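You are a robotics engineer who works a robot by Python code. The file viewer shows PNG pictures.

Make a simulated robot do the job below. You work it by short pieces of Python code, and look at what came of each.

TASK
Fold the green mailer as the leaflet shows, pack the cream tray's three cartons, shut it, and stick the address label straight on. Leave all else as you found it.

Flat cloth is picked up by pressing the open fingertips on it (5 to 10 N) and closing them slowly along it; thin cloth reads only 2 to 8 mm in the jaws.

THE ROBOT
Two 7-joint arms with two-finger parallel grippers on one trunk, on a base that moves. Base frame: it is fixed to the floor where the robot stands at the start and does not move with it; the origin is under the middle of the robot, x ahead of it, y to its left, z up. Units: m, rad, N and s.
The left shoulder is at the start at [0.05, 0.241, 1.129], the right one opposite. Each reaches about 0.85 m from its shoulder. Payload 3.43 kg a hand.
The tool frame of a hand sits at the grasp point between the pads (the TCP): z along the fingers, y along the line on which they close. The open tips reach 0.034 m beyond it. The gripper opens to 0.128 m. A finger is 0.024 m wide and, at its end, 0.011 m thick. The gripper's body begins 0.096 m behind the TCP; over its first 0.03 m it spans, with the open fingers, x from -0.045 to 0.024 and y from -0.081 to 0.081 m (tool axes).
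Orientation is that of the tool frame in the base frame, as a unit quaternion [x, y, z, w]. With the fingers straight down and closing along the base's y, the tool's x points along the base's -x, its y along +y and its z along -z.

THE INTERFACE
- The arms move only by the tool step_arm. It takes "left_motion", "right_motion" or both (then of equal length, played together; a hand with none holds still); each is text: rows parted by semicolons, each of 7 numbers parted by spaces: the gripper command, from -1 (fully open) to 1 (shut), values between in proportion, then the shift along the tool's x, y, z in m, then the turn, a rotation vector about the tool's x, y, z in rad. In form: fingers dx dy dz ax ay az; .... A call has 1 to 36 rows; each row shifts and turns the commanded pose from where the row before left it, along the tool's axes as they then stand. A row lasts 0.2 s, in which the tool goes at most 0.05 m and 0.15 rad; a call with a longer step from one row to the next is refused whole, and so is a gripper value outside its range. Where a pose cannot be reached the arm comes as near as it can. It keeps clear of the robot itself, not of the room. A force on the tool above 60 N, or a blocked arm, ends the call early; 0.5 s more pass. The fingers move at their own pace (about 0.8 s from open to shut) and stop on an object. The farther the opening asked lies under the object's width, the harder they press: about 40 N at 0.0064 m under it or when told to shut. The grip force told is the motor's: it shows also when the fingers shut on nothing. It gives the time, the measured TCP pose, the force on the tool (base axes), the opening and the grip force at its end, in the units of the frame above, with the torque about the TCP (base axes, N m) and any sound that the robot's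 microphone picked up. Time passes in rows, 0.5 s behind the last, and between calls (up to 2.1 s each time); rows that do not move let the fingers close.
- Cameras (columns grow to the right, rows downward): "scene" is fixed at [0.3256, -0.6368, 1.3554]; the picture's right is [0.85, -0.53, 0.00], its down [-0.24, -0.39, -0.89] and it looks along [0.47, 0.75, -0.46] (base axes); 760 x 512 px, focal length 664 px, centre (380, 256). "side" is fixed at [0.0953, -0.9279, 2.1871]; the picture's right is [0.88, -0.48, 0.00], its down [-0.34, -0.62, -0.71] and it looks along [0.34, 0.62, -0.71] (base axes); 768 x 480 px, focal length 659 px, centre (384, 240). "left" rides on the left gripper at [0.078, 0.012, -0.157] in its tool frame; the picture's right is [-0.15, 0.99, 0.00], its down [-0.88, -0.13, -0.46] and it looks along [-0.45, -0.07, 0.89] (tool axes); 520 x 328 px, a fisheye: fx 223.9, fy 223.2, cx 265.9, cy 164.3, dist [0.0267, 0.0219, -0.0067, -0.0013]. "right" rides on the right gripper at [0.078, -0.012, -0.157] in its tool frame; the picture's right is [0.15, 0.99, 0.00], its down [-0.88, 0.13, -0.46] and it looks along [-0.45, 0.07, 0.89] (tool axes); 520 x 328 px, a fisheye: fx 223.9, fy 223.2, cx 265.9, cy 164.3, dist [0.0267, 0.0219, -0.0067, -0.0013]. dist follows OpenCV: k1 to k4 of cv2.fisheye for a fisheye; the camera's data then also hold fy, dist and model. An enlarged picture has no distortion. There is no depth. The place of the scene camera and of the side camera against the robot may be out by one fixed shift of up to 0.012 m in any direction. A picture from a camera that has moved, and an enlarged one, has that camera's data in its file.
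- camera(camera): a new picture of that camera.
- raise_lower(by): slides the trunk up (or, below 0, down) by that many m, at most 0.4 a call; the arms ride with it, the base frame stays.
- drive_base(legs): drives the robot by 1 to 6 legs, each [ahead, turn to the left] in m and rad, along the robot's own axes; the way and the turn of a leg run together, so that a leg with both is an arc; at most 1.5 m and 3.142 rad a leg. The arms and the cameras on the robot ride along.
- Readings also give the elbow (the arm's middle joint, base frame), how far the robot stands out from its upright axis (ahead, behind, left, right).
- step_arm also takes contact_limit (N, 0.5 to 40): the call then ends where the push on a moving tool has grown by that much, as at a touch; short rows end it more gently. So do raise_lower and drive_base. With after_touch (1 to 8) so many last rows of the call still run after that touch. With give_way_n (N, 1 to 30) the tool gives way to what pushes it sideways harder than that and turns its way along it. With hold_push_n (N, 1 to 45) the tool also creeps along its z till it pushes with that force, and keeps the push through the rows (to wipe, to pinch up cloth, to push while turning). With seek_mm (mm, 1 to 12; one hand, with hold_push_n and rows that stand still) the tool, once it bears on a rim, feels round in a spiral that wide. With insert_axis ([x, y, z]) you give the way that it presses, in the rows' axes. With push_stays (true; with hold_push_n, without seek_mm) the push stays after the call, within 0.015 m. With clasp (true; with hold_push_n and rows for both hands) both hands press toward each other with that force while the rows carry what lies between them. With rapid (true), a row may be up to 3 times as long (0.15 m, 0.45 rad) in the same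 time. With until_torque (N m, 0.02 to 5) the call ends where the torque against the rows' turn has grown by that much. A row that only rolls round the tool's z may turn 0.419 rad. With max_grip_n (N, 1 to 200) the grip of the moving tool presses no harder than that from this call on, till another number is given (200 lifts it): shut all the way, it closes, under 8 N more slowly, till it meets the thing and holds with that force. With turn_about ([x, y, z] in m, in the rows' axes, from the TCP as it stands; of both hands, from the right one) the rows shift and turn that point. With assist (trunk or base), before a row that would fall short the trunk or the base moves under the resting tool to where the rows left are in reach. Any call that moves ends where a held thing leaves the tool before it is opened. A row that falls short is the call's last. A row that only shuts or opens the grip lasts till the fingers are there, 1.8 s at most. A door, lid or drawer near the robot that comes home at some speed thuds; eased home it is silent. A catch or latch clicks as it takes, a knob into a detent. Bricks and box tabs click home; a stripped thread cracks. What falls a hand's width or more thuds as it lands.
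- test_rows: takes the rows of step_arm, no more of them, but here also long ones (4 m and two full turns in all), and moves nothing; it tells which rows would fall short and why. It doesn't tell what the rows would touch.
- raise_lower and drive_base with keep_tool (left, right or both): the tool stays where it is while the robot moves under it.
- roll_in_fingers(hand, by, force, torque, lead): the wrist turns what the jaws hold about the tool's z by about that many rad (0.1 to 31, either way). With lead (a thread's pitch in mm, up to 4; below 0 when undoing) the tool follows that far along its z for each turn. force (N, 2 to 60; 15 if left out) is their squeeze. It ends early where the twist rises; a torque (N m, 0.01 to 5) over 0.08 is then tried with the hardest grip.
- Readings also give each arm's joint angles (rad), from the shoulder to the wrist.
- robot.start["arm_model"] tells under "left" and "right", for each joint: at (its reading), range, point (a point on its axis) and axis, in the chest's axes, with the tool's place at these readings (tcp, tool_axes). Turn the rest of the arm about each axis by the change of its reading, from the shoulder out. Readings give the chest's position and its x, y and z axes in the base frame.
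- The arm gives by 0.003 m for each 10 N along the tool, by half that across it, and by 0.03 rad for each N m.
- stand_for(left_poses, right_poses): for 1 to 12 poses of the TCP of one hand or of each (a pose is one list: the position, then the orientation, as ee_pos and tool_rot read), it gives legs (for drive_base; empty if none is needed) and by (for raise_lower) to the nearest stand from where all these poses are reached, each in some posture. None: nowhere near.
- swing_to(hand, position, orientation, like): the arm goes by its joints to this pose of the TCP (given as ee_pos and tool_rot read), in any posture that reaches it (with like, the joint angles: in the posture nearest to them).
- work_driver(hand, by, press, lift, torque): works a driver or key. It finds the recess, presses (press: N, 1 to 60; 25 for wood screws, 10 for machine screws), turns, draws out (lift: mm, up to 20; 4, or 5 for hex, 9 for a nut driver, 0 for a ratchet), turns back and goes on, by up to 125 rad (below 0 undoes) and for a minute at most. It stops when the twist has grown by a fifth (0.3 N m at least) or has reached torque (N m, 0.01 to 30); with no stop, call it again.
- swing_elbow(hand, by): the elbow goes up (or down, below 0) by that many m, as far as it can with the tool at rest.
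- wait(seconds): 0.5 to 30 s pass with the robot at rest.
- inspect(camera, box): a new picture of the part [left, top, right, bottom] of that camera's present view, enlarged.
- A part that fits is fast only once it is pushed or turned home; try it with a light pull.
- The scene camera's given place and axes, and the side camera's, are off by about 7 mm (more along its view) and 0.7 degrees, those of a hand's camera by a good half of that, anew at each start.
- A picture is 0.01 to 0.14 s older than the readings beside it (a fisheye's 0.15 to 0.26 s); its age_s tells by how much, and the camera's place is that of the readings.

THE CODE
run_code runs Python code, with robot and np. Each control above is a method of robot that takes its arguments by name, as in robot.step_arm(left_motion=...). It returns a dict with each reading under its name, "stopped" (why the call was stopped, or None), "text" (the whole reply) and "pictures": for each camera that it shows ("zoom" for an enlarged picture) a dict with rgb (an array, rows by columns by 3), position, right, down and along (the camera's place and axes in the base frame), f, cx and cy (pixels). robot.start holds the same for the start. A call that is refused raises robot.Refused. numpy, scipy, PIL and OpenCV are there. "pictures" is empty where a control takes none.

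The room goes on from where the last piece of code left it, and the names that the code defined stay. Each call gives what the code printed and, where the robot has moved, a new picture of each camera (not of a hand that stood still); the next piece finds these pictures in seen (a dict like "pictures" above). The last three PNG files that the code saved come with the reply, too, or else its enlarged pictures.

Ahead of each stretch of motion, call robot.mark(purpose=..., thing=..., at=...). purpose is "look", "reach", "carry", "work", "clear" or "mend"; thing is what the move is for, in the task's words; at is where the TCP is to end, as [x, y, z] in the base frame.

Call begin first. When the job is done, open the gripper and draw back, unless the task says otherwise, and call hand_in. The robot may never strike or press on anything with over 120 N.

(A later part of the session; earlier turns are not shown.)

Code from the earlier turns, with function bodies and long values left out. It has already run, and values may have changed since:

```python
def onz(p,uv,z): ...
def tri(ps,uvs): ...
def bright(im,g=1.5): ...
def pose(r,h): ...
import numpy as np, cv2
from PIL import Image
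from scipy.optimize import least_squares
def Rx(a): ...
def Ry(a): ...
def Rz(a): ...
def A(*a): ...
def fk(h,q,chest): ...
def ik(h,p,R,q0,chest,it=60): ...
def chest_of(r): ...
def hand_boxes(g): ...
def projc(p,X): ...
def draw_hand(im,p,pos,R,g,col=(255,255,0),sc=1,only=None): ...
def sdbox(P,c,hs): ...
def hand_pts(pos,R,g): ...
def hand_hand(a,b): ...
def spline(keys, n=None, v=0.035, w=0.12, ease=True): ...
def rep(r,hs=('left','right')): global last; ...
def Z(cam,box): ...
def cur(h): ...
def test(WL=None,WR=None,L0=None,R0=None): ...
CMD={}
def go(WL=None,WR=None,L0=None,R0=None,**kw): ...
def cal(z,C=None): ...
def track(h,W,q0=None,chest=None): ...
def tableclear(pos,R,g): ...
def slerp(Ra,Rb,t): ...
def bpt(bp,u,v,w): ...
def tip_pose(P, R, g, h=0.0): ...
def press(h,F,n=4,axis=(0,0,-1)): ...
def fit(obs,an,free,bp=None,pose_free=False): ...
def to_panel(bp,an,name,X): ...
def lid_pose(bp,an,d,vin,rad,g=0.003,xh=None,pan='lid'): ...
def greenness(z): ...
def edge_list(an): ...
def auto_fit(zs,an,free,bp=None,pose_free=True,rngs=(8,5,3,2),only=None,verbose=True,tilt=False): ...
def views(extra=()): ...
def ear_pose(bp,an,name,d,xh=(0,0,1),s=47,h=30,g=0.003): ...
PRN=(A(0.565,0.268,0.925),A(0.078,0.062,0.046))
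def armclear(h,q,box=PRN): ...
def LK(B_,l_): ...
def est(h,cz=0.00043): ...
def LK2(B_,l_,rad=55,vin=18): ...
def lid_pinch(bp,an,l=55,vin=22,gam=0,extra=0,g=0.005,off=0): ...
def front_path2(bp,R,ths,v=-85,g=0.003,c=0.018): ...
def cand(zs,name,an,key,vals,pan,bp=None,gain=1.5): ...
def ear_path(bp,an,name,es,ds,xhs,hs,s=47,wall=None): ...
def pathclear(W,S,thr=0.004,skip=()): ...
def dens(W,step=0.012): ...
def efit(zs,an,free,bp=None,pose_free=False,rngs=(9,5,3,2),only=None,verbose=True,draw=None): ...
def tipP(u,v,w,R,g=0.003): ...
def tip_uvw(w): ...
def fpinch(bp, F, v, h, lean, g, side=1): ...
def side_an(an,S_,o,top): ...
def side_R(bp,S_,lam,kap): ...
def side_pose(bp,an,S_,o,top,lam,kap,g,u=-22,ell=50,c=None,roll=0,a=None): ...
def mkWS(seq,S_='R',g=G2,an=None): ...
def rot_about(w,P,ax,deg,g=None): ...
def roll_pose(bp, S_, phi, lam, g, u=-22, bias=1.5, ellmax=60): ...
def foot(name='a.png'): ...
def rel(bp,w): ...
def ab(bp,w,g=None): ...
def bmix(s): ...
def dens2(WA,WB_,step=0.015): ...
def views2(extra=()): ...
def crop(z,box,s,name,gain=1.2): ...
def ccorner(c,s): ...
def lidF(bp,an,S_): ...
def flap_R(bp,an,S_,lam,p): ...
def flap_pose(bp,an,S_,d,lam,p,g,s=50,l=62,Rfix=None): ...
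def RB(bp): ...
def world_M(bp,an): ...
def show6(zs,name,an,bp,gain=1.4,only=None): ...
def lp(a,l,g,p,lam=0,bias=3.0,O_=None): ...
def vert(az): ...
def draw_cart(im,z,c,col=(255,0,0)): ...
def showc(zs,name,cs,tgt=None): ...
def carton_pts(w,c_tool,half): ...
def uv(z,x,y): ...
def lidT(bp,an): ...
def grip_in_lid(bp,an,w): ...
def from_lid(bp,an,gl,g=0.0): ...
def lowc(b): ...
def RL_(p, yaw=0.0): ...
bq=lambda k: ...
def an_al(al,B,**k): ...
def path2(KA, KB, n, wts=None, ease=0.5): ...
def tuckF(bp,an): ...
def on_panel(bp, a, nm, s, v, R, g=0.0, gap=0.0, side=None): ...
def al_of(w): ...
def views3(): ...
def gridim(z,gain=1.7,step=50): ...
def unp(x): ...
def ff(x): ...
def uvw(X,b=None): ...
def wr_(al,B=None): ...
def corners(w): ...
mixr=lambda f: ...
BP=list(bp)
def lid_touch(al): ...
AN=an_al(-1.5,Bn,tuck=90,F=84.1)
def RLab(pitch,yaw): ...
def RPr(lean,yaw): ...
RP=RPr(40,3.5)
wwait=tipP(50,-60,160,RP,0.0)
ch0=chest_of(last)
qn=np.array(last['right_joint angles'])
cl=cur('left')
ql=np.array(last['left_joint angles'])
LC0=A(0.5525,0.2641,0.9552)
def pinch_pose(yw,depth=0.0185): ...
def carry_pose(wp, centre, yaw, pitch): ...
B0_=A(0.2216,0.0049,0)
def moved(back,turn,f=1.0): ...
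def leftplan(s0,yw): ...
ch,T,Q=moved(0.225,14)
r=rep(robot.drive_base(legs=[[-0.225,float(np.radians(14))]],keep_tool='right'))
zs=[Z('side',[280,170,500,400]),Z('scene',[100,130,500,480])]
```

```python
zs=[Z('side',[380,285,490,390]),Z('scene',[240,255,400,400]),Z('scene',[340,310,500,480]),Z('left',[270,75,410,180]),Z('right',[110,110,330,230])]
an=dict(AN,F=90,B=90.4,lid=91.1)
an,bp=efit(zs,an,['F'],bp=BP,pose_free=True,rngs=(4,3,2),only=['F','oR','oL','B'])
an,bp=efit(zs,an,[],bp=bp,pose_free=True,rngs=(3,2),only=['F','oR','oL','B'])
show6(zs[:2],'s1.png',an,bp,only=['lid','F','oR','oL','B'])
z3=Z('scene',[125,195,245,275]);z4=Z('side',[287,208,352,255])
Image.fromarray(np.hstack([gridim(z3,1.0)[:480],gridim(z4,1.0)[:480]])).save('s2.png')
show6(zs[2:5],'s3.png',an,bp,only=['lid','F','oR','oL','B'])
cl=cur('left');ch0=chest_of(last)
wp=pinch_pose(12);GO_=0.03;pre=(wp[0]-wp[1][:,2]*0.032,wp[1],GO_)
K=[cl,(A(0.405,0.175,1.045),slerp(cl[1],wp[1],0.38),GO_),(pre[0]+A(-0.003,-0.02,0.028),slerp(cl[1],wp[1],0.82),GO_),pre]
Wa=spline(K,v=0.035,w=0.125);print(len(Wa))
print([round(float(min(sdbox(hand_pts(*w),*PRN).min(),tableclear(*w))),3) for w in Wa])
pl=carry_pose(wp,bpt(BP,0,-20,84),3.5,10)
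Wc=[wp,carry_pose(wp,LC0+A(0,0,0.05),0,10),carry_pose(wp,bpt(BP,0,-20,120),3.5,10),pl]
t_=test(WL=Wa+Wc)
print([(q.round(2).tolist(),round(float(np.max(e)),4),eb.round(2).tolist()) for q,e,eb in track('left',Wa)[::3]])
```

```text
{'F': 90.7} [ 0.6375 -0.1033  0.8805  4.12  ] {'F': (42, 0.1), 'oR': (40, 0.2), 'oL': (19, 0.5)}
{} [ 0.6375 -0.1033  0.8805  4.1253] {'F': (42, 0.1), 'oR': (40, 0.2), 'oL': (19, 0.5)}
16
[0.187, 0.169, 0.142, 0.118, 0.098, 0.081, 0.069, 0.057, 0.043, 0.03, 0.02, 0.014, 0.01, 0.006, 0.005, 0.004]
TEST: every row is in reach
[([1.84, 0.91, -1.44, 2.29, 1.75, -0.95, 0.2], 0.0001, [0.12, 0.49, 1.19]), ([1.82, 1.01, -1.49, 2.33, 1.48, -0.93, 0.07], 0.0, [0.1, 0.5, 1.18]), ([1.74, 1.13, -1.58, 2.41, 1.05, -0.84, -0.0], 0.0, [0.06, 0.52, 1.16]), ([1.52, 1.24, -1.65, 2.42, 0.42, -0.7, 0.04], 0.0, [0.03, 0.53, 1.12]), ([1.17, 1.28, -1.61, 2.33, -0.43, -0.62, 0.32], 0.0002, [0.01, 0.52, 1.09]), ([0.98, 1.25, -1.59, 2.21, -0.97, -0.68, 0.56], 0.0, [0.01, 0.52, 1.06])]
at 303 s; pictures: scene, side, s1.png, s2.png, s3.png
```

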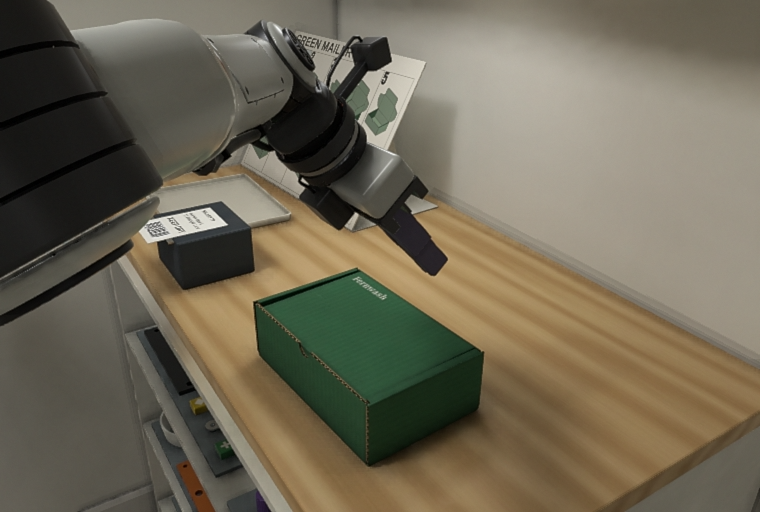

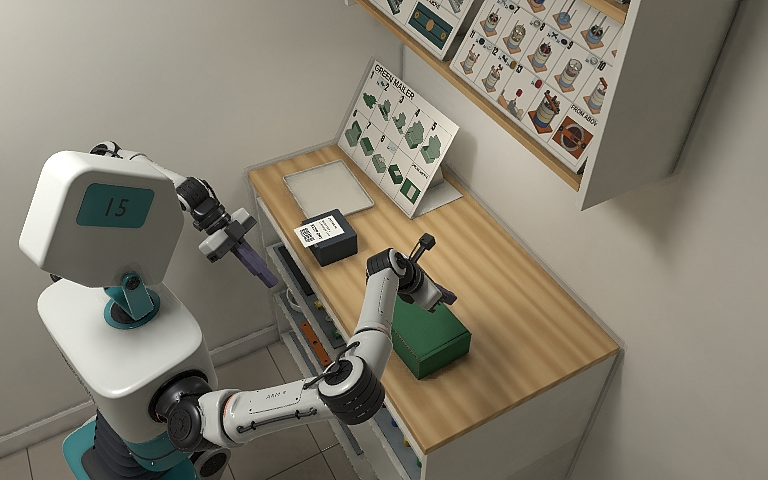

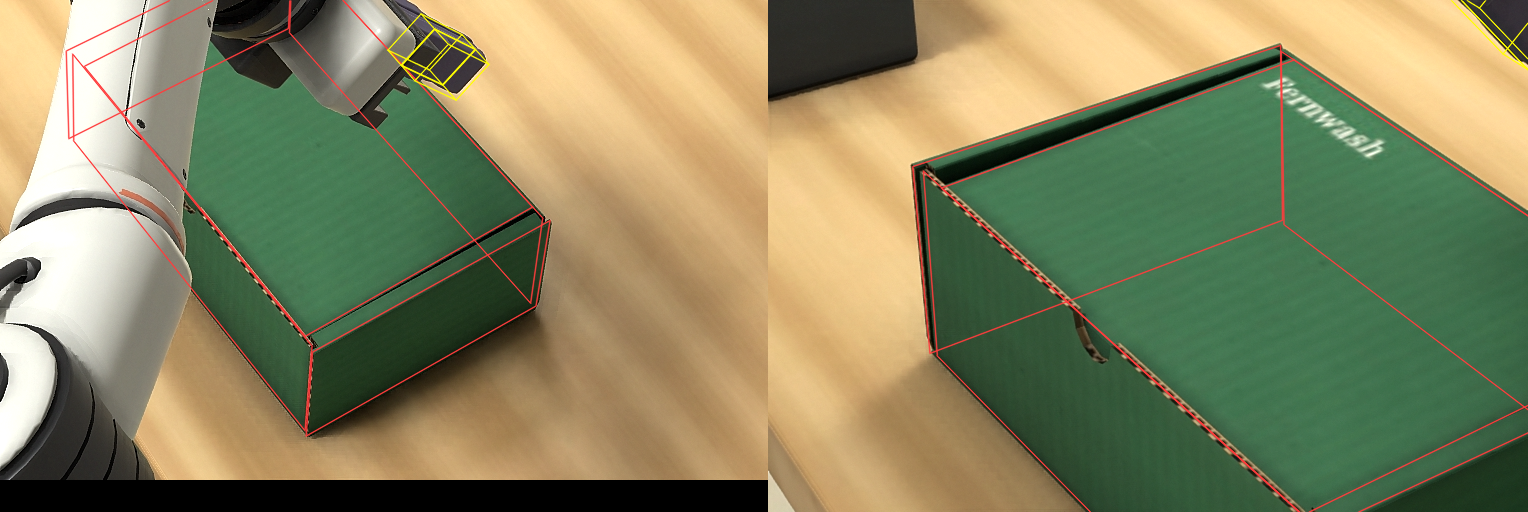

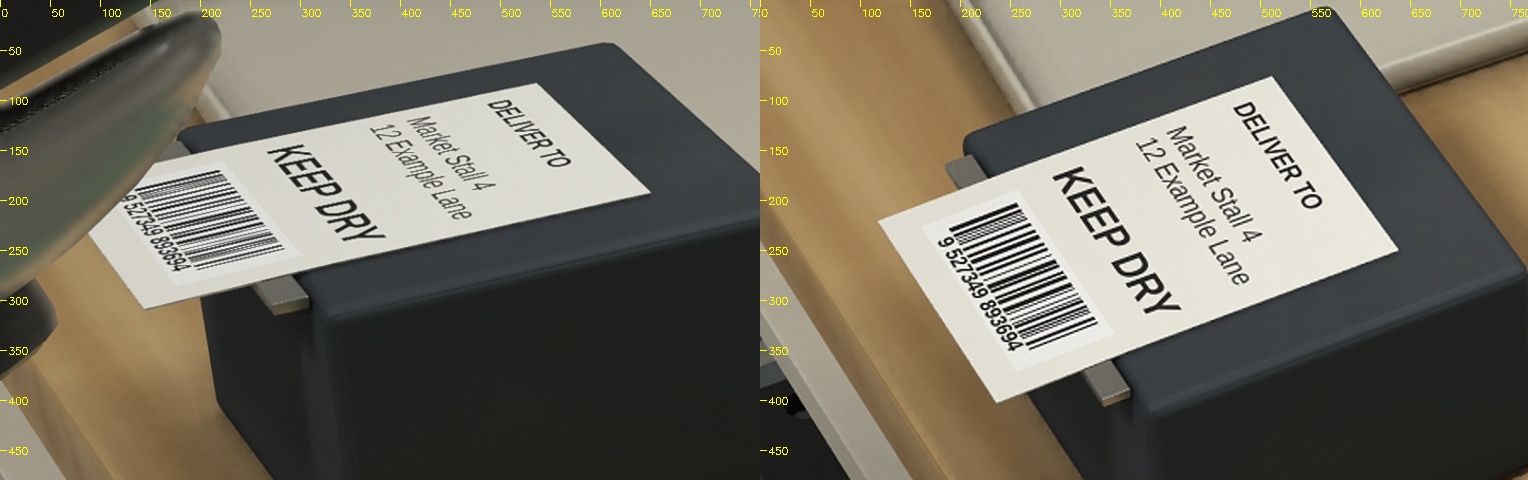

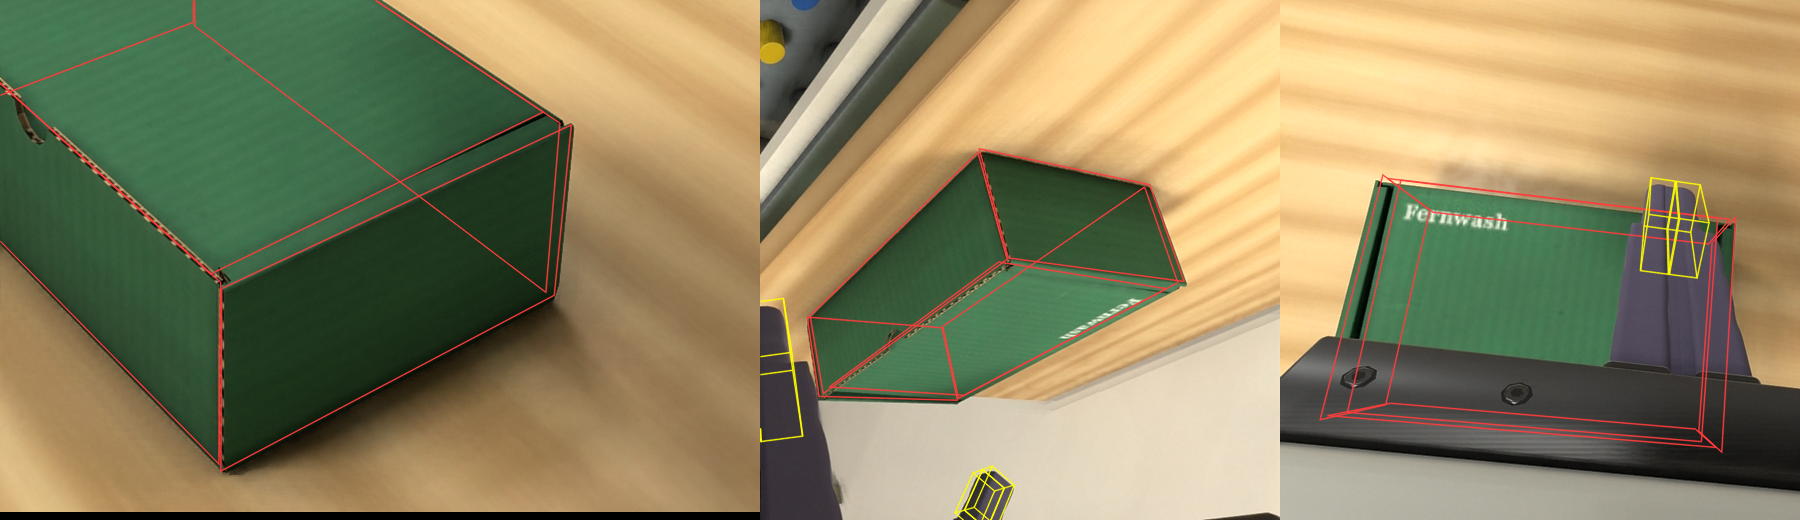

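```python
BP=list(bp);AN=dict(an)
for a_,b_ in(((145,309),(237,403)),((651,192),(638,250)),((537,83),(512,76)),((273,309),(343,400)),((309,296),(370,394))):
    print(tri([cal(z3),cal(z4)],[a_,b_]))
print(onz(cal(z4),(119,221),0.955))
pre=(wp[0]-wp[1][:,2]*0.038,wp[1],GO_)
K=[cl,(A(0.402,0.175,1.045),slerp(cl[1],wp[1],0.38),GO_),(pre[0]+A(-0.003,-0.02,0.028),slerp(cl[1],wp[1],0.82),GO_),pre]
Wa=spline(K,v=0.035,w=0.125)
t_=test(WL=Wa)
if 'every row' in t_['text']:
    robot.mark(purpose='reach',thing='address label',at=wp[0].tolist())
    r=go(WL=Wa)
    z3=Z('scene',[60,170,260,300]);z4=Z('side',[250,195,360,270]);zl=Z('left',[180,20,360,190])
    def showl(zs,name,P,gain=1.0):
        ims=[]
        for z in zs:
            im=np.ascontiguousarray(bright(z['rgb'],gain));zc=cal(z)
            for Pk,col in P: cv2.polylines(im,[np.round(projc(zc,np.array(Pk))*8).astype(np.int32)],True,col,1,cv2.LINE_AA,3)
            for h in('left','right'):
                p,R=pose(last,h);draw_hand(im,zc,p,R,last[h+'_finger_gap'],only='tip')
            ims.append(im)
        H=max(i.shape[0] for i in ims)
        Image.fromarray(np.hstack([np.pad(i,((0,H-i.shape[0]),(0,0),(0,0))) for i in ims])).save(name)
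    LB=np.array([LC0+A(a*0.057,b*0.038,0) for a,b in((-1,-1),(-1,1),(1,1),(1,-1))])
    showl([z4,zl],'s1.png',[(LB,(255,0,0))]);showl([z3],'s2.png',[(LB,(255,0,0))])
```

```text
(array([0.4956, 0.2261, 0.9542]), [np.float64(2.3665023495088248e-05), np.float64(2.3665023494941352e-05)])
(array([0.6096, 0.2263, 0.9551]), [np.float64(3.643966381939827e-05), np.float64(3.643966381927882e-05)])
(array([0.6096, 0.3024, 0.955 ]), [np.float64(5.4498538423543556e-05), np.float64(5.4498538423406784e-05)])
(array([0.5201, 0.2158, 0.9523]), [np.float64(0.0002492007415545037), np.float64(0.0002492007415544113)])
(array([0.5266, 0.2118, 0.9552]), [np.float64(0.00028917492476920783), np.float64(0.0002891749247690815)])
[0.4955 0.3014 0.955 ]
TEST: every row is in reach
t 306.1 stopped: None
  left pos [0.4411 0.2834 0.9574] z [ 0.978 -0.21  -0.001] x [0.21  0.978 0.003] F [0.2, -0.6, 0.4] M [0.04, -0.02, 0.02] gap 0.03 gf 0.1 q [ 0.98  1.27 -1.6   2.23 -0.97 -0.68  0.56]
  right pos [ 0.6663 -0.1642  1.0663] z [ 0.647  0.037 -0.762] x [0.761 0.037 0.648] F [0.3, -0.1, 0.4] M [0.01, 0.0, 0.0] gap 0.0004 gf 27.6 q [-0.82  2.38  0.9   1.68 -1.69  1.03  1.11]
  > left joints allow a turn about the tool's z of: [3.665, -5.411]
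  > stops so far: 1
  chest [-0.0054, -0.0287, 1.1284] [-0.0054, -0.0286, 0.24]
  err left [0.  0.3 1.4] [ 0.18  0.04 -0.11]
at 306 s; pictures: scene, left, side, s1.png, s2.png
```

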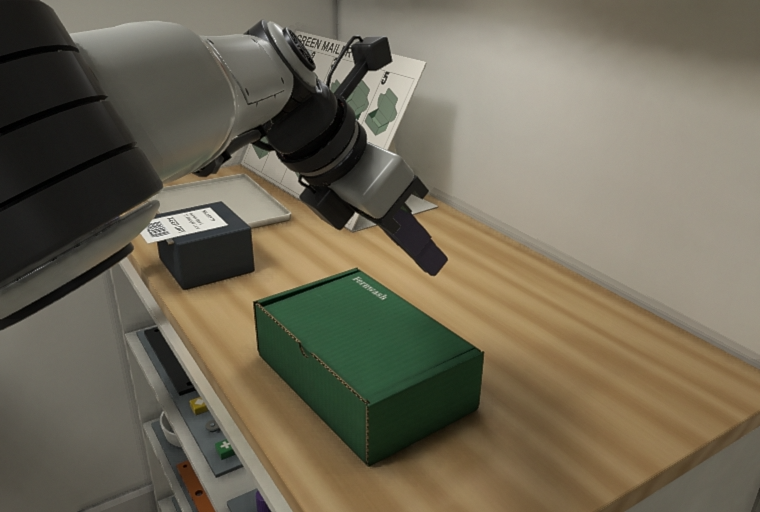

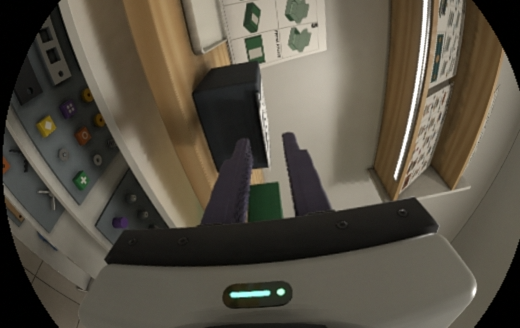

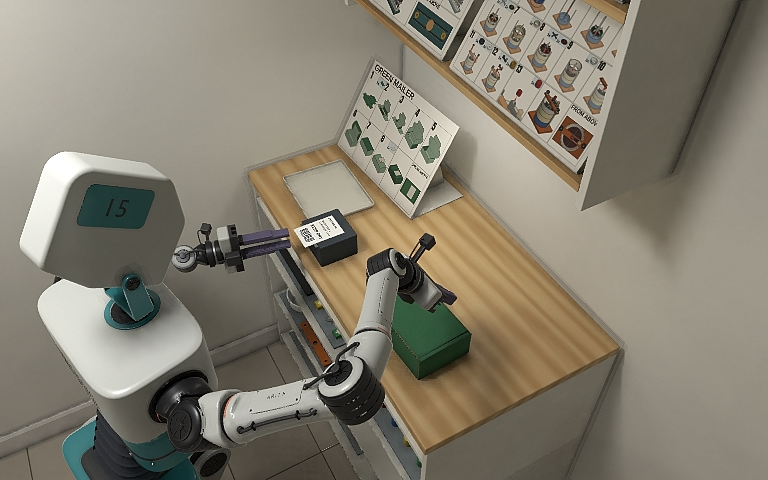

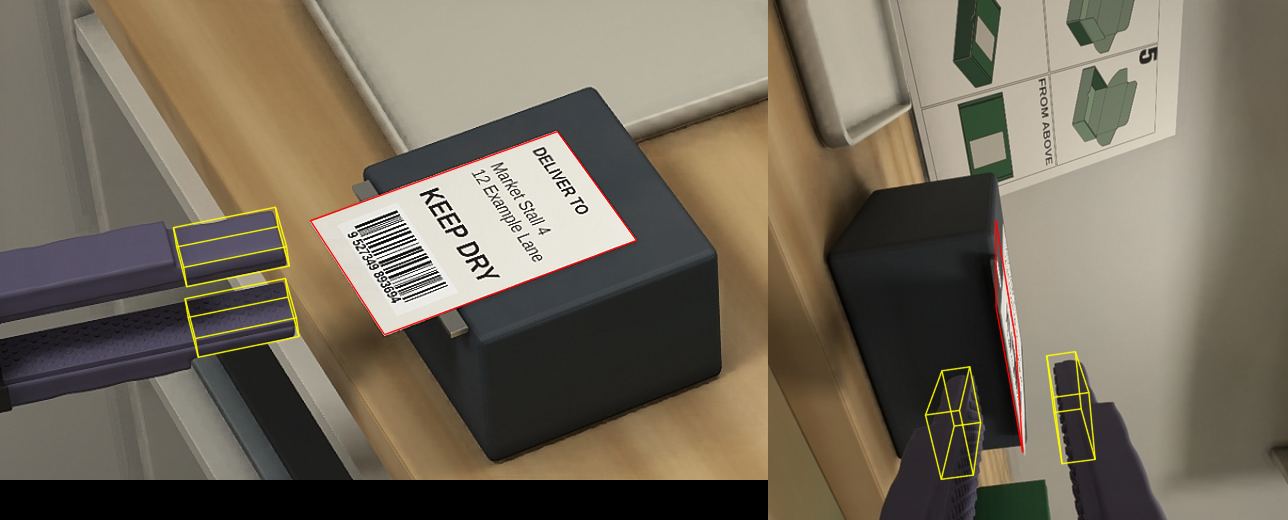

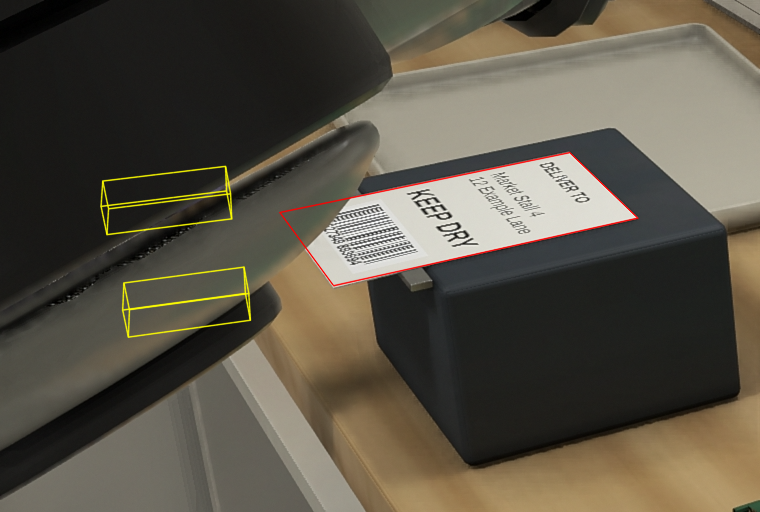

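```python
wp=(wp[0]+A(0.001,0,-0.001),wp[1],0.0);z_=wp[1][:,2]
W=[(wp[0]-z_*d,wp[1],g) for d,g in((0.032,0.024),(0.021,0.018),(0.010,0.014),(0.003,0.012),(0.0,0.012))]+[(wp[0],wp[1],0.0)]*2
robot.mark(purpose='reach',thing='address label',at=wp[0].tolist())
r=go(WL=W,L0=CMD['left'])
z4=Z('side',[270,200,360,262]);zl=Z('left',[190,10,350,170]);z3=Z('scene',[110,185,260,285])
showl([z4,zl],'s1.png',[(LB,(255,0,0))]);showl([z3],'s2.png',[(LB,(255,0,0))])
```

```text
t 308.1 stopped: None
  left pos [0.478  0.2747 0.9557] z [ 0.978 -0.21   0.001] x [0.21  0.978 0.001] F [-0.9, 0.7, 0.8] M [-0.04, 0.01, -0.17] gap 0.0002 gf 40.1 q [ 1.02  1.16 -1.57  2.12 -0.89 -0.65  0.51]
  right pos [ 0.6662 -0.1643  1.0662] z [ 0.647  0.037 -0.762] x [0.761 0.037 0.648] F [0.2, 0.2, 0.8] M [-0.01, 0.01, 0.0] gap 0.0004 gf 27.2 q [-0.82  2.38  0.89  1.68 -1.69  1.03  1.11]
  > left joints allow a turn about the tool's z of: [3.84, -5.236]
  > stops so far: 1
  chest [-0.0054, -0.0288, 1.1284] [-0.0054, -0.0286, 0.24]
  err left [-1.2 -0.5  0.7] [ 0.05 -0.06 -0.11]
at 308 s; pictures: scene, left, side, s1.png, s2.png
```

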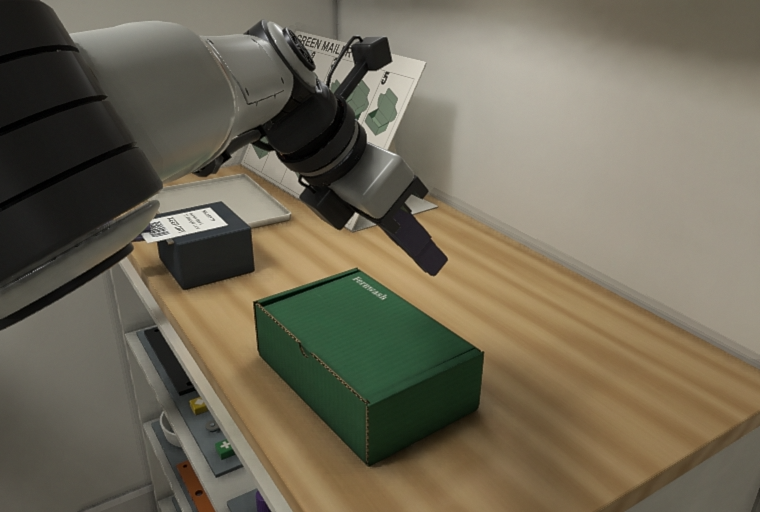

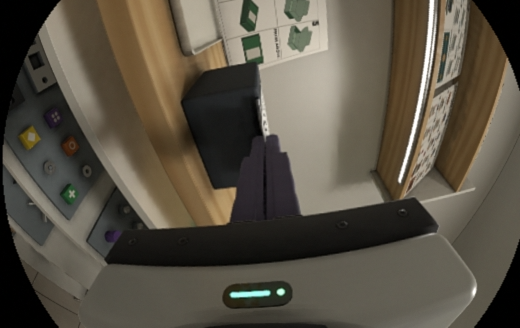

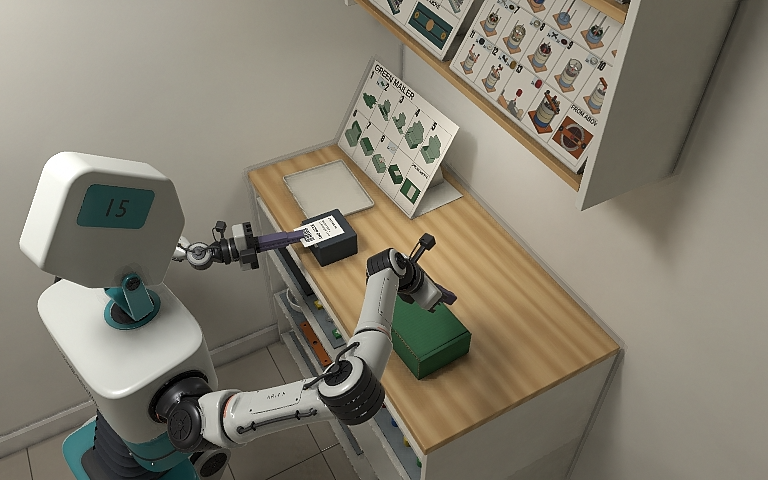

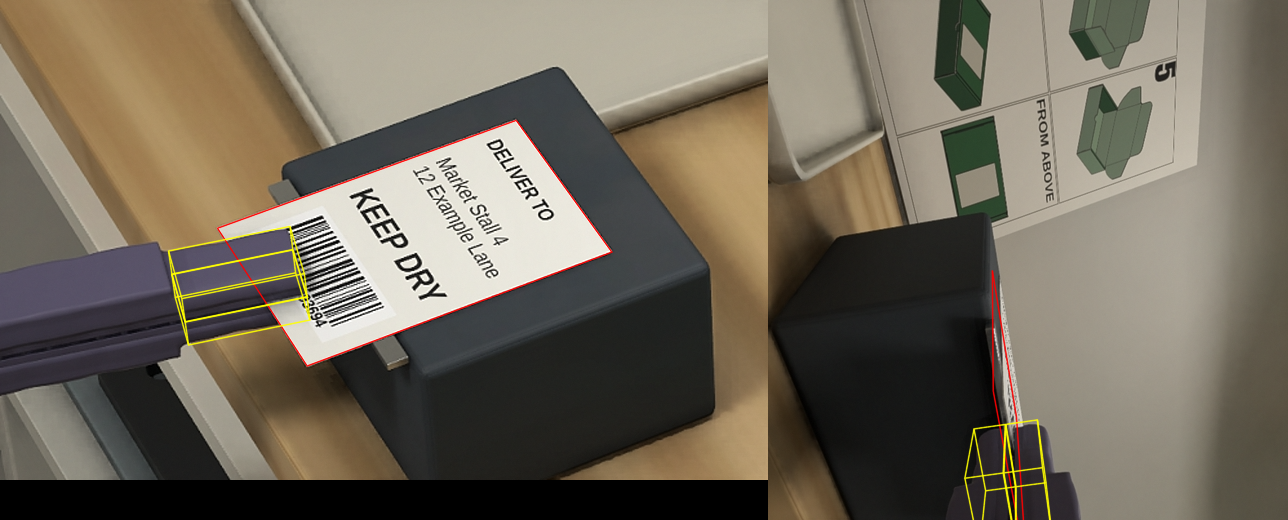

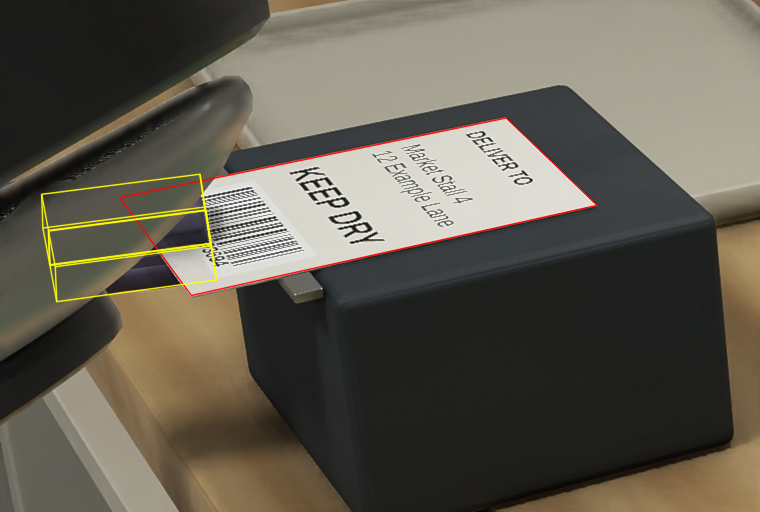

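```python
wg=cur('left');w0=CMD['left'];far=LC0+A(0.057,0,0)
def peel(f):
    w=rot_about(w0,far,A(0,1,0),9*min(1,f*1.3));return (w[0]+A(-0.010*f,0,0.022*f**2),w[1],0.0)
W=[peel(f) for f in(0.08,0.2,0.35,0.5,0.65,0.8,0.92,1.0)]
robot.mark(purpose='work',thing='address label, peeled off the printer',at=W[-1][0].tolist())
r=go(WL=W,L0=CMD['left'],contact_limit=10)
def lab_now():
    p,R,_=cur('left');return (LB-wg[0])@wg[1]@R.T+p
z4=Z('side',[270,190,360,252]);zl=Z('left',[190,10,350,170]);z3=Z('scene',[110,165,260,285])
showl([z4,zl],'s1.png',[(lab_now(),(255,0,0))]);showl([z3],'s2.png',[(lab_now(),(255,0,0))])
```

```text
t 310.5 stopped: None
  left pos [0.4687 0.2769 0.9978] z [ 0.966 -0.207 -0.153] x [ 0.205  0.978 -0.028] F [0.9, 0.1, 0.3] M [0.01, -0.03, -0.02] gap 0.0003 gf 39.7 q [ 1.28  1.24 -1.62  2.27 -0.28 -0.6   0.14]
  right pos [ 0.6662 -0.1643  1.0662] z [ 0.647  0.037 -0.762] x [0.761 0.037 0.648] F [1.3, -0.4, -0.6] M [0.0, 0.02, 0.0] gap 0.0004 gf 27.5 q [-0.82  2.38  0.89  1.68 -1.69  1.03  1.11]
  > left joints allow a turn about the tool's z of: [3.665, -4.887]
  > stops so far: 1
  chest [-0.0054, -0.0288, 1.1284] [-0.0054, -0.0286, 0.24]
  err left [-2.1  1.7  0.4] [ 0.25 -0.03  0.01]
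at 311 s; pictures: scene, left, side, s1.png, s2.png
```

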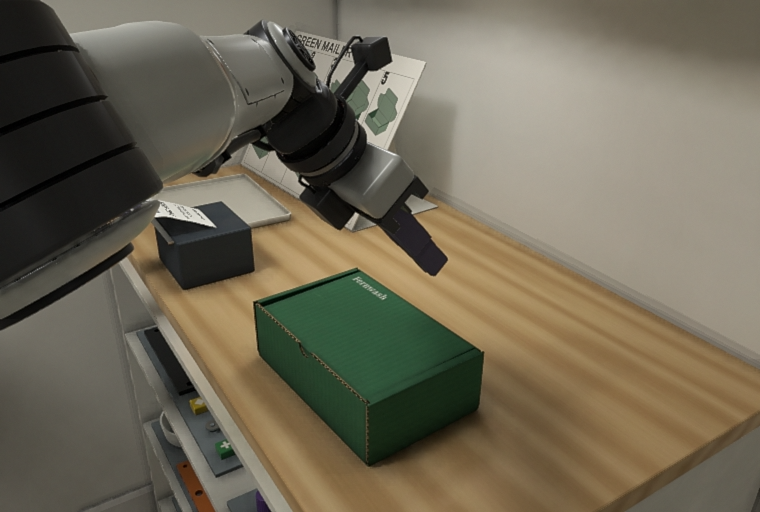

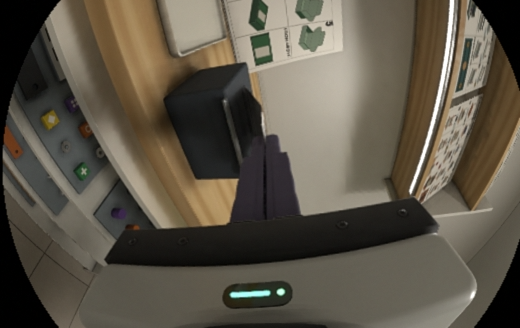

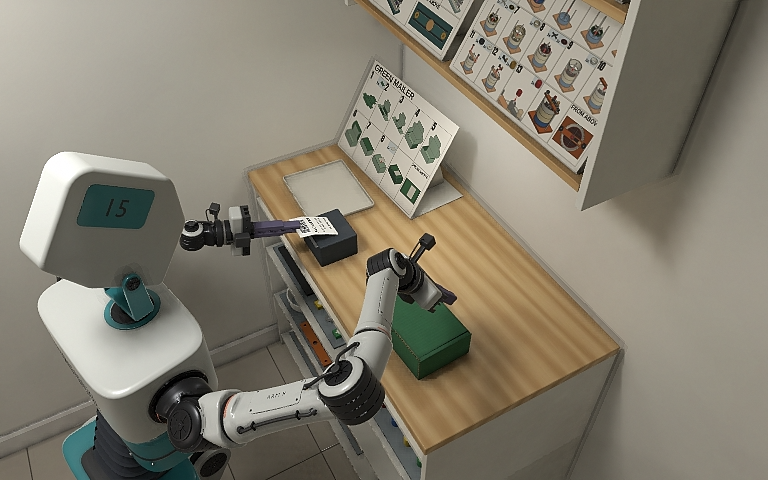

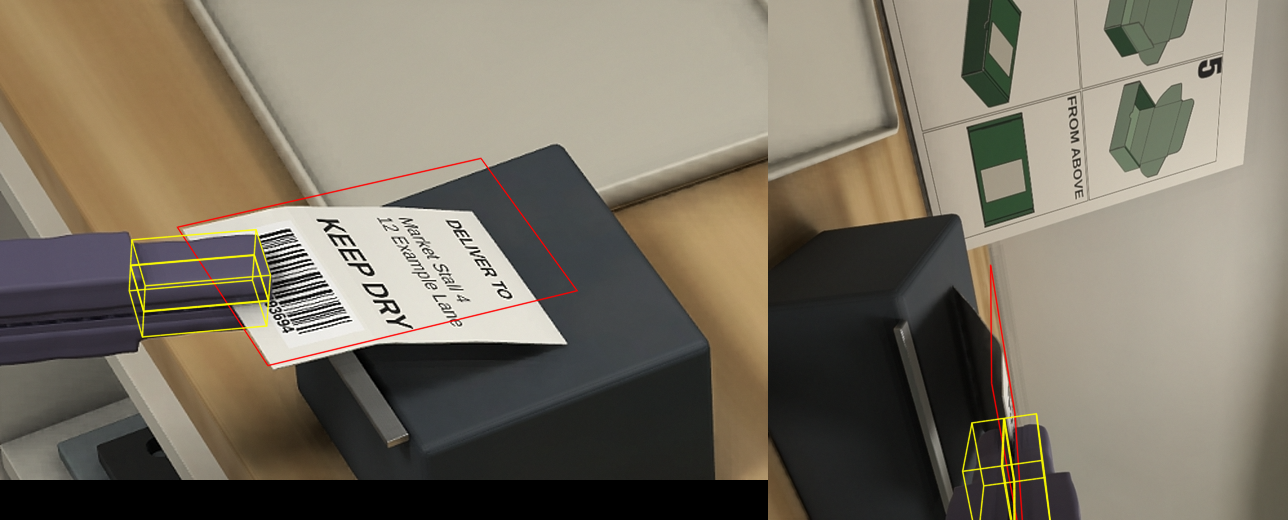

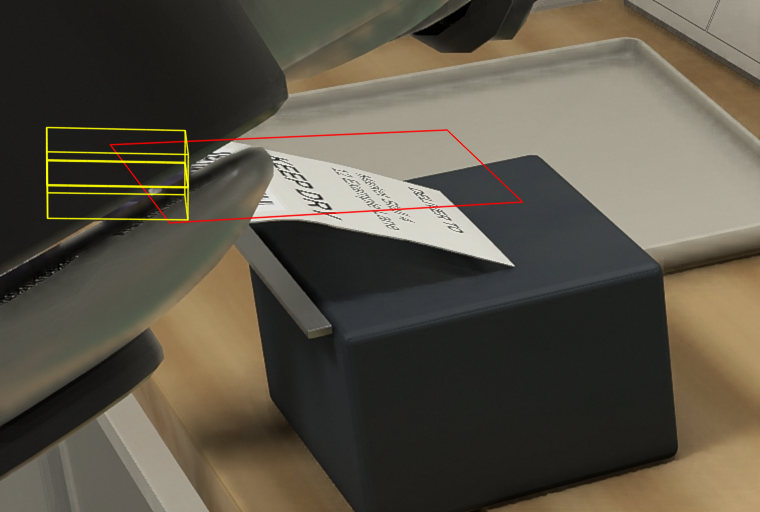

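```python
z4=Z('side',[290,207,345,245]);z3=Z('scene',[135,190,235,245])
Image.fromarray(gridim(z4,1.0)).save('s1.png');Image.fromarray(gridim(z3,1.0)).save('s2.png')
zr=Z('right',[0,130,90,230]);Image.fromarray(gridim(zr,1.0)).save('s3.png')
```

```text
at 311 s; pictures: s1.png, s2.png, s3.png
```

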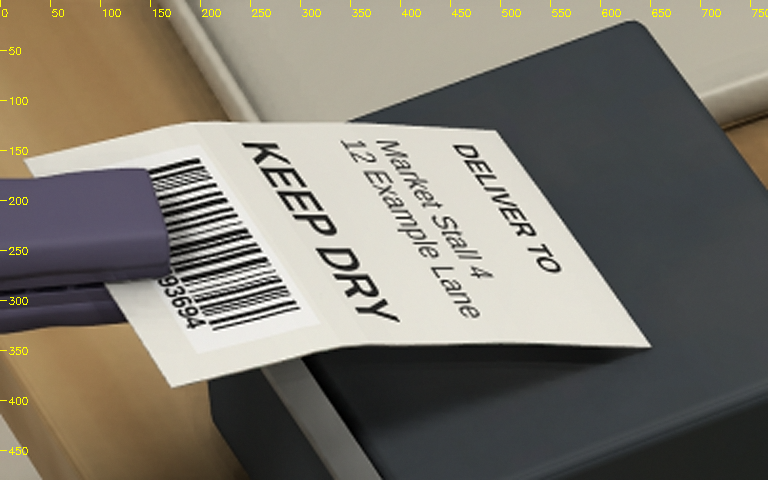

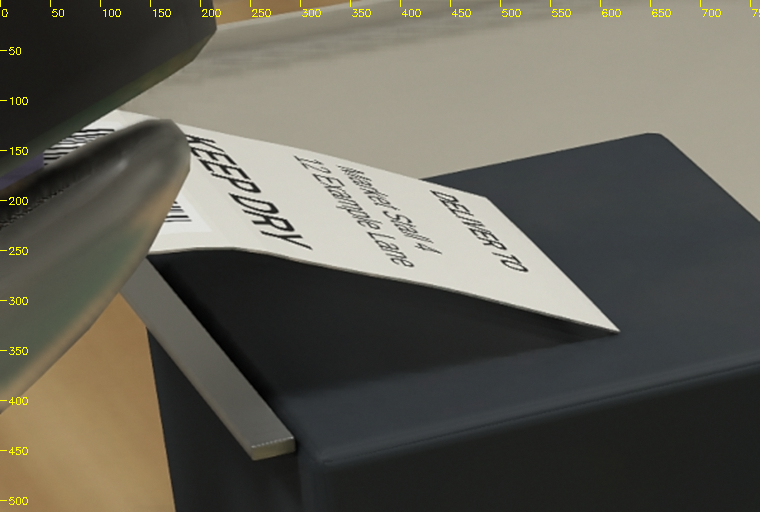

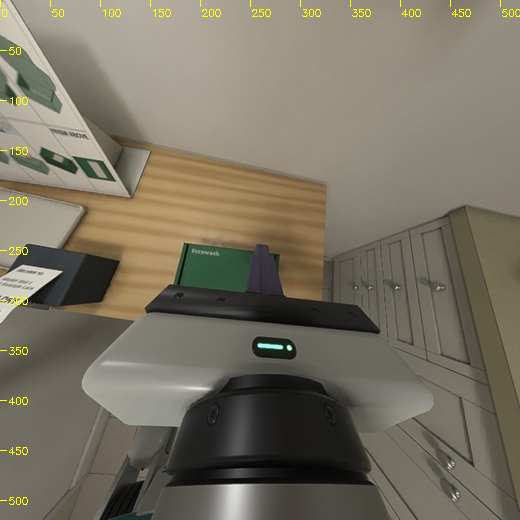

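```python
SL=0.038
def chain(p0,yaw,th,roll=0.0):
    # p0 middle of the near edge; th pitch (down) of the three pieces; gives [k][right,left]
    Q=Rz(yaw)@Rx(roll);c=[np.array(p0,float)]
    for t in th: c.append(c[-1]+Q@A(np.cos(np.radians(t)),0,-np.sin(np.radians(t)))*SL)
    e=Q@A(0,0.038,0);return np.array([[p-e,p+e] for p in c])
def fitlab(OB,x0):
    def f(x):
        C=chain(x[:3]/1000,x[3],x[4:7],x[7]);o=[]
        for z,k,s_,uv in OB:
            zc=cal(z);X=C[k,s_];o+=list((projc(zc,X[None])[0]-uv)*np.linalg.norm(X-zc['position'])/zc['f']*1000)
        return np.r_[o,(x[4]-x0[4])*0.3,x[7]*0.2,(x[5:7]-x0[5:7])*0.01]
    s=least_squares(f,np.array(x0,float),loss='soft_l1');print(s.x.round(1),np.abs(s.fun).max().round(1));return s.x
OB=[(z4,0,0,(171,387)),(z4,0,1,(23,159)),(z4,1,0,(345,345)),(z4,1,1,(191,122)),(z4,3,0,(652,347)),(z4,3,1,(496,130)),(z3,1,0,(232,247)),(z3,2,0,(440,288)),(z3,3,0,(620,331)),(z3,3,1,(486,197))]
xl=fitlab(OB,[485,264,995,0,9,28,35,0]);C=chain(xl[:3]/1000,xl[3],xl[4:7],xl[7]);print(C.round(4).tolist())
print(lab_now().round(4))
```

```text
[487.3 264.7 993.8   0.3   9.4  24.5  27.    0.4] 1.1
[[[0.4874, 0.2267, 0.9935], [0.4871, 0.3027, 0.9941]], [[0.5249, 0.2269, 0.9873], [0.5246, 0.3029, 0.9879]], [[0.5595, 0.2272, 0.9715], [0.5592, 0.3032, 0.9721]], [[0.5934, 0.2275, 0.9543], [0.593, 0.3035, 0.9549]]]
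[[0.486  0.2284 0.9944]
 [0.4858 0.3044 0.9947]
 [0.5984 0.3047 0.9768]
 [0.5986 0.2287 0.9765]]
at 311 s; pictures: none, as the robot has not moved
```

```python
w0=CMD['left'];P0=xl[:3]/1000;Q0=Rz(xl[3])@Ry(9.0)
LIH=(w0[1].T@(P0-w0[0]),w0[1].T@Q0)     # label's near-edge middle and axes in the (commanded) hand frame
def hand_for(P,yaw,pitch):
    Q=Rz(yaw)@Ry(pitch);R=Q@LIH[1].T;return (np.array(P)-R@LIH[0],R,0.0)
YAW=BP[3]
hov=hand_for(bpt(BP,-43,-20,158),YAW,9)
K=[w0,hand_for(P0+A(0.002,-0.002,0.035),0.5,9),hand_for(A(0.50,0.225,1.048),1,9),hand_for(A(0.555,0.03,1.05),3,9),hand_for(bpt(BP,-47,5,164),YAW,9),hov]
W=spline(K,v=0.034,w=0.1);print(len(W))
print([hand_hand(w,cur('right')) for w in W[-5:]])
fin=hand_for(bpt(BP,-56,-20,92),YAW,12)
t_=test(WL=W+[fin],L0=CMD['left'])
tr=track('left',W+[fin]);print([(q.round(2).tolist(),round(float(np.max(e)),4),eb.round(2).tolist()) for q,e,eb in tr[::3]],tr[-1][0].round(2))
```

```text
16
[(67, 'body'), (46, 'body2'), (37, 'body2'), (34, 'body2'), (32, 'body2')]
TEST: every row is in reach
[([1.32, 1.25, -1.62, 2.28, -0.22, -0.59, 0.1], 0.0, [0.03, 0.52, 1.1]), ([1.47, 1.06, -1.62, 2.32, 0.02, -0.82, -0.02], 0.0, [0.08, 0.51, 1.11]), ([1.47, 0.69, -1.61, 2.23, 0.03, -1.12, -0.01], 0.0, [0.18, 0.45, 1.1]), ([1.46, 0.33, -1.6, 2.03, 0.04, -1.29, 0.0], 0.0, [0.25, 0.37, 1.1]), ([1.45, 0.01, -1.6, 1.73, 0.04, -1.34, 0.01], 0.0, [0.29, 0.27, 1.09]), ([1.44, -0.19, -1.61, 1.5, 0.02, -1.31, 0.01], 0.0002, [0.29, 0.21, 1.09])] [ 1.34 -0.19 -1.69  1.49 -0.04 -1.31  0.08]
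at 311 s; pictures: scene, side
```

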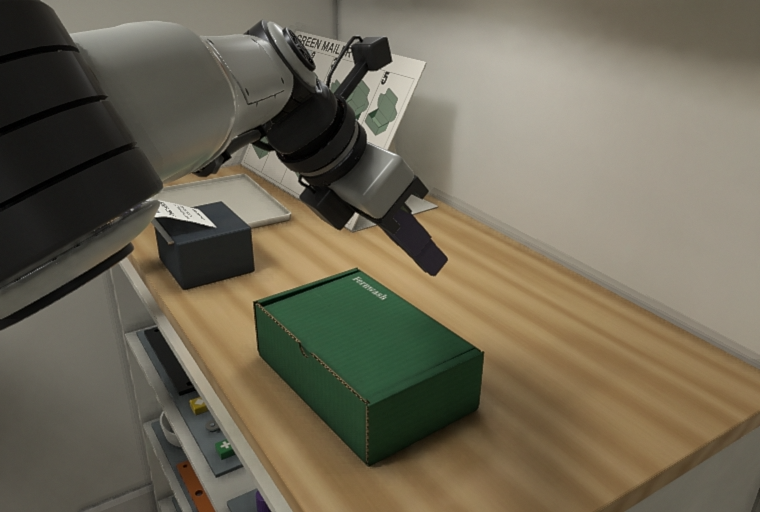

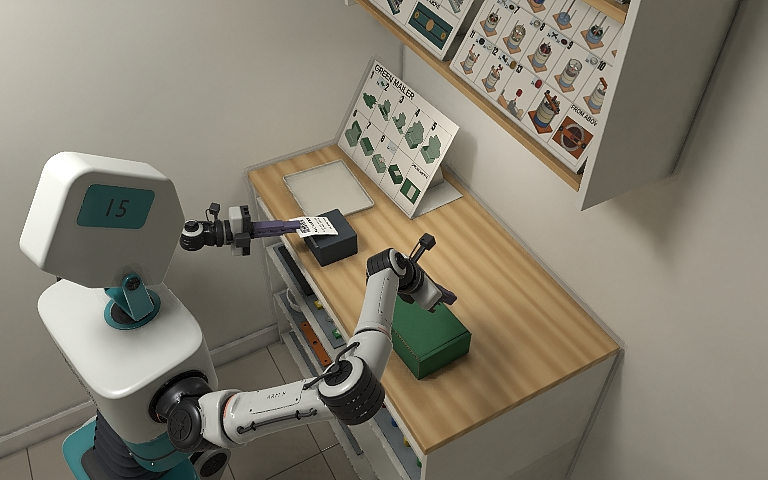

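```python
zb=Z('scene',[270,120,460,290]);za=Z('side',[365,230,470,320]);zc_=Z('side',[175,195,300,275])
def drawall(z,h,extra=()):
    im=np.ascontiguousarray(bright(z['rgb'],1.8));p,R=pose(last,h);zc=cal(z)
    for nm,c,hf in list(hand_boxes(0.0))+list(extra):
        V=np.array([p+R@(c+hf*A(a,b,d)) for a in(-1,1) for b in(-1,1) for d in(-1,1)]);q=projc(zc,V)
        for i in range(8):
            for j in(1,2,4):
                if i&j==0: cv2.line(im,tuple(np.round(q[i]).astype(int)),tuple(np.round(q[i|j]).astype(int)),(255,0,0) if nm=='blk' else (255,255,0),1,cv2.LINE_AA)
    return im
BLK=[('blk',A(-0.058,0,-0.152),A(0.016,0.022,0.022))]
Image.fromarray(drawall(zb,'right',BLK)).save('s1.png');Image.fromarray(drawall(za,'right',BLK)).save('s2.png');Image.fromarray(drawall(zc_,'left',BLK)).save('s3.png')
```

```text
at 311 s; pictures: s1.png, s2.png, s3.png
```

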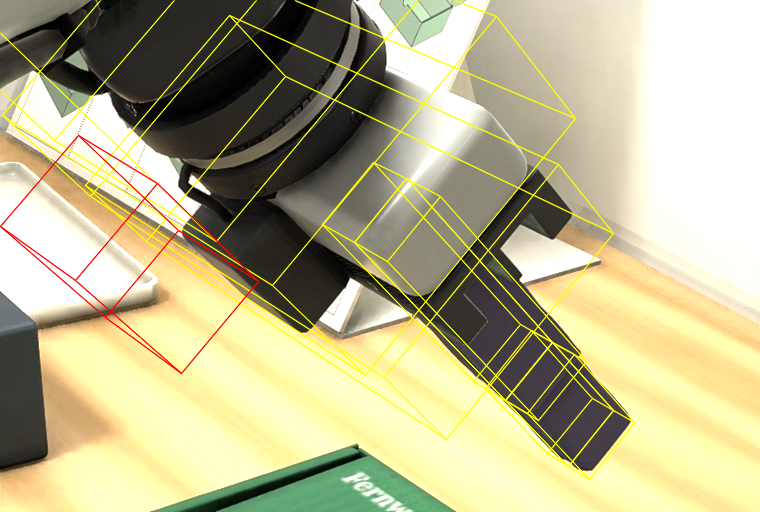

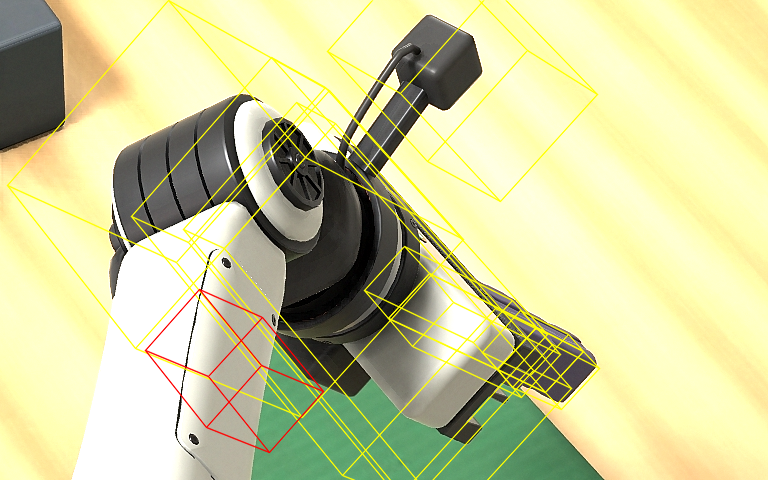

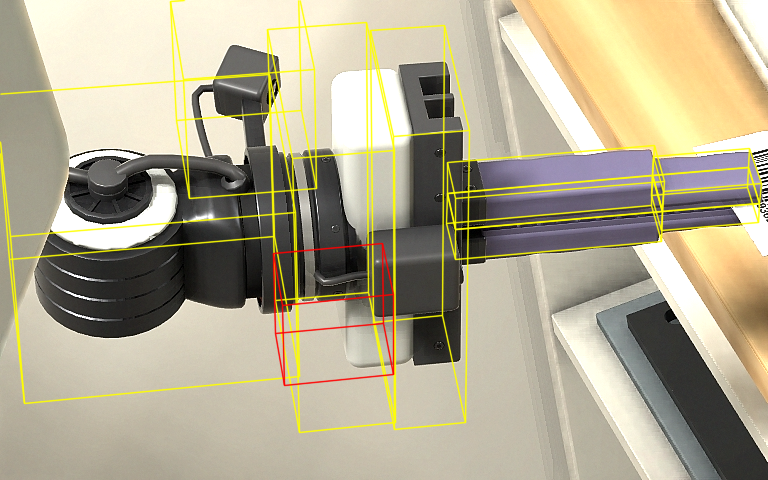

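```python
robot.mark(purpose='carry',thing="address label to the mailer's lid",at=fin[0].tolist())
r=go(WL=W,L0=CMD['left'])
z3=Z('scene',[270,215,450,365]);z4=Z('side',[350,255,460,350]);zl=Z('left',[160,20,340,190]);zr=Z('right',[140,110,320,240])
Image.fromarray(gridim(z3,1.0)).save('s1.png');Image.fromarray(gridim(z4,1.0)).save('s2.png');Image.fromarray(np.hstack([gridim(zl,1.2),gridim(zr,1.2)])).save('s3.png')
```

```text
t 314.2 stopped: None
  left pos [ 0.58   -0.1188  1.0412] z [ 0.979 -0.141 -0.15 ] x [ 0.138  0.99  -0.031] F [0.0, -0.2, -0.9] M [-0.02, -0.04, 0.0] gap 0.0003 gf 39.8 q [ 1.43 -0.2  -1.61  1.48  0.01 -1.3   0.02]
  right pos [ 0.6663 -0.1642  1.0663] z [ 0.647  0.037 -0.762] x [0.761 0.037 0.648] F [-0.6, 0.2, 1.1] M [0.0, 0.0, -0.01] gap 0.0004 gf 26.8 q [-0.82  2.38  0.89  1.68 -1.69  1.02  1.11]
  > left joints allow a turn about the tool's z of: [1.396, -1.396]
  > stops so far: 1
  chest [-0.0062, -0.027, 1.1303] [-0.0054, -0.0286, 0.24]
  err left [ 1.  -1.8 -0.9] [ 0.09 -0.2   0.07]
at 314 s; pictures: scene, left, side, s1.png, s2.png, s3.png
```

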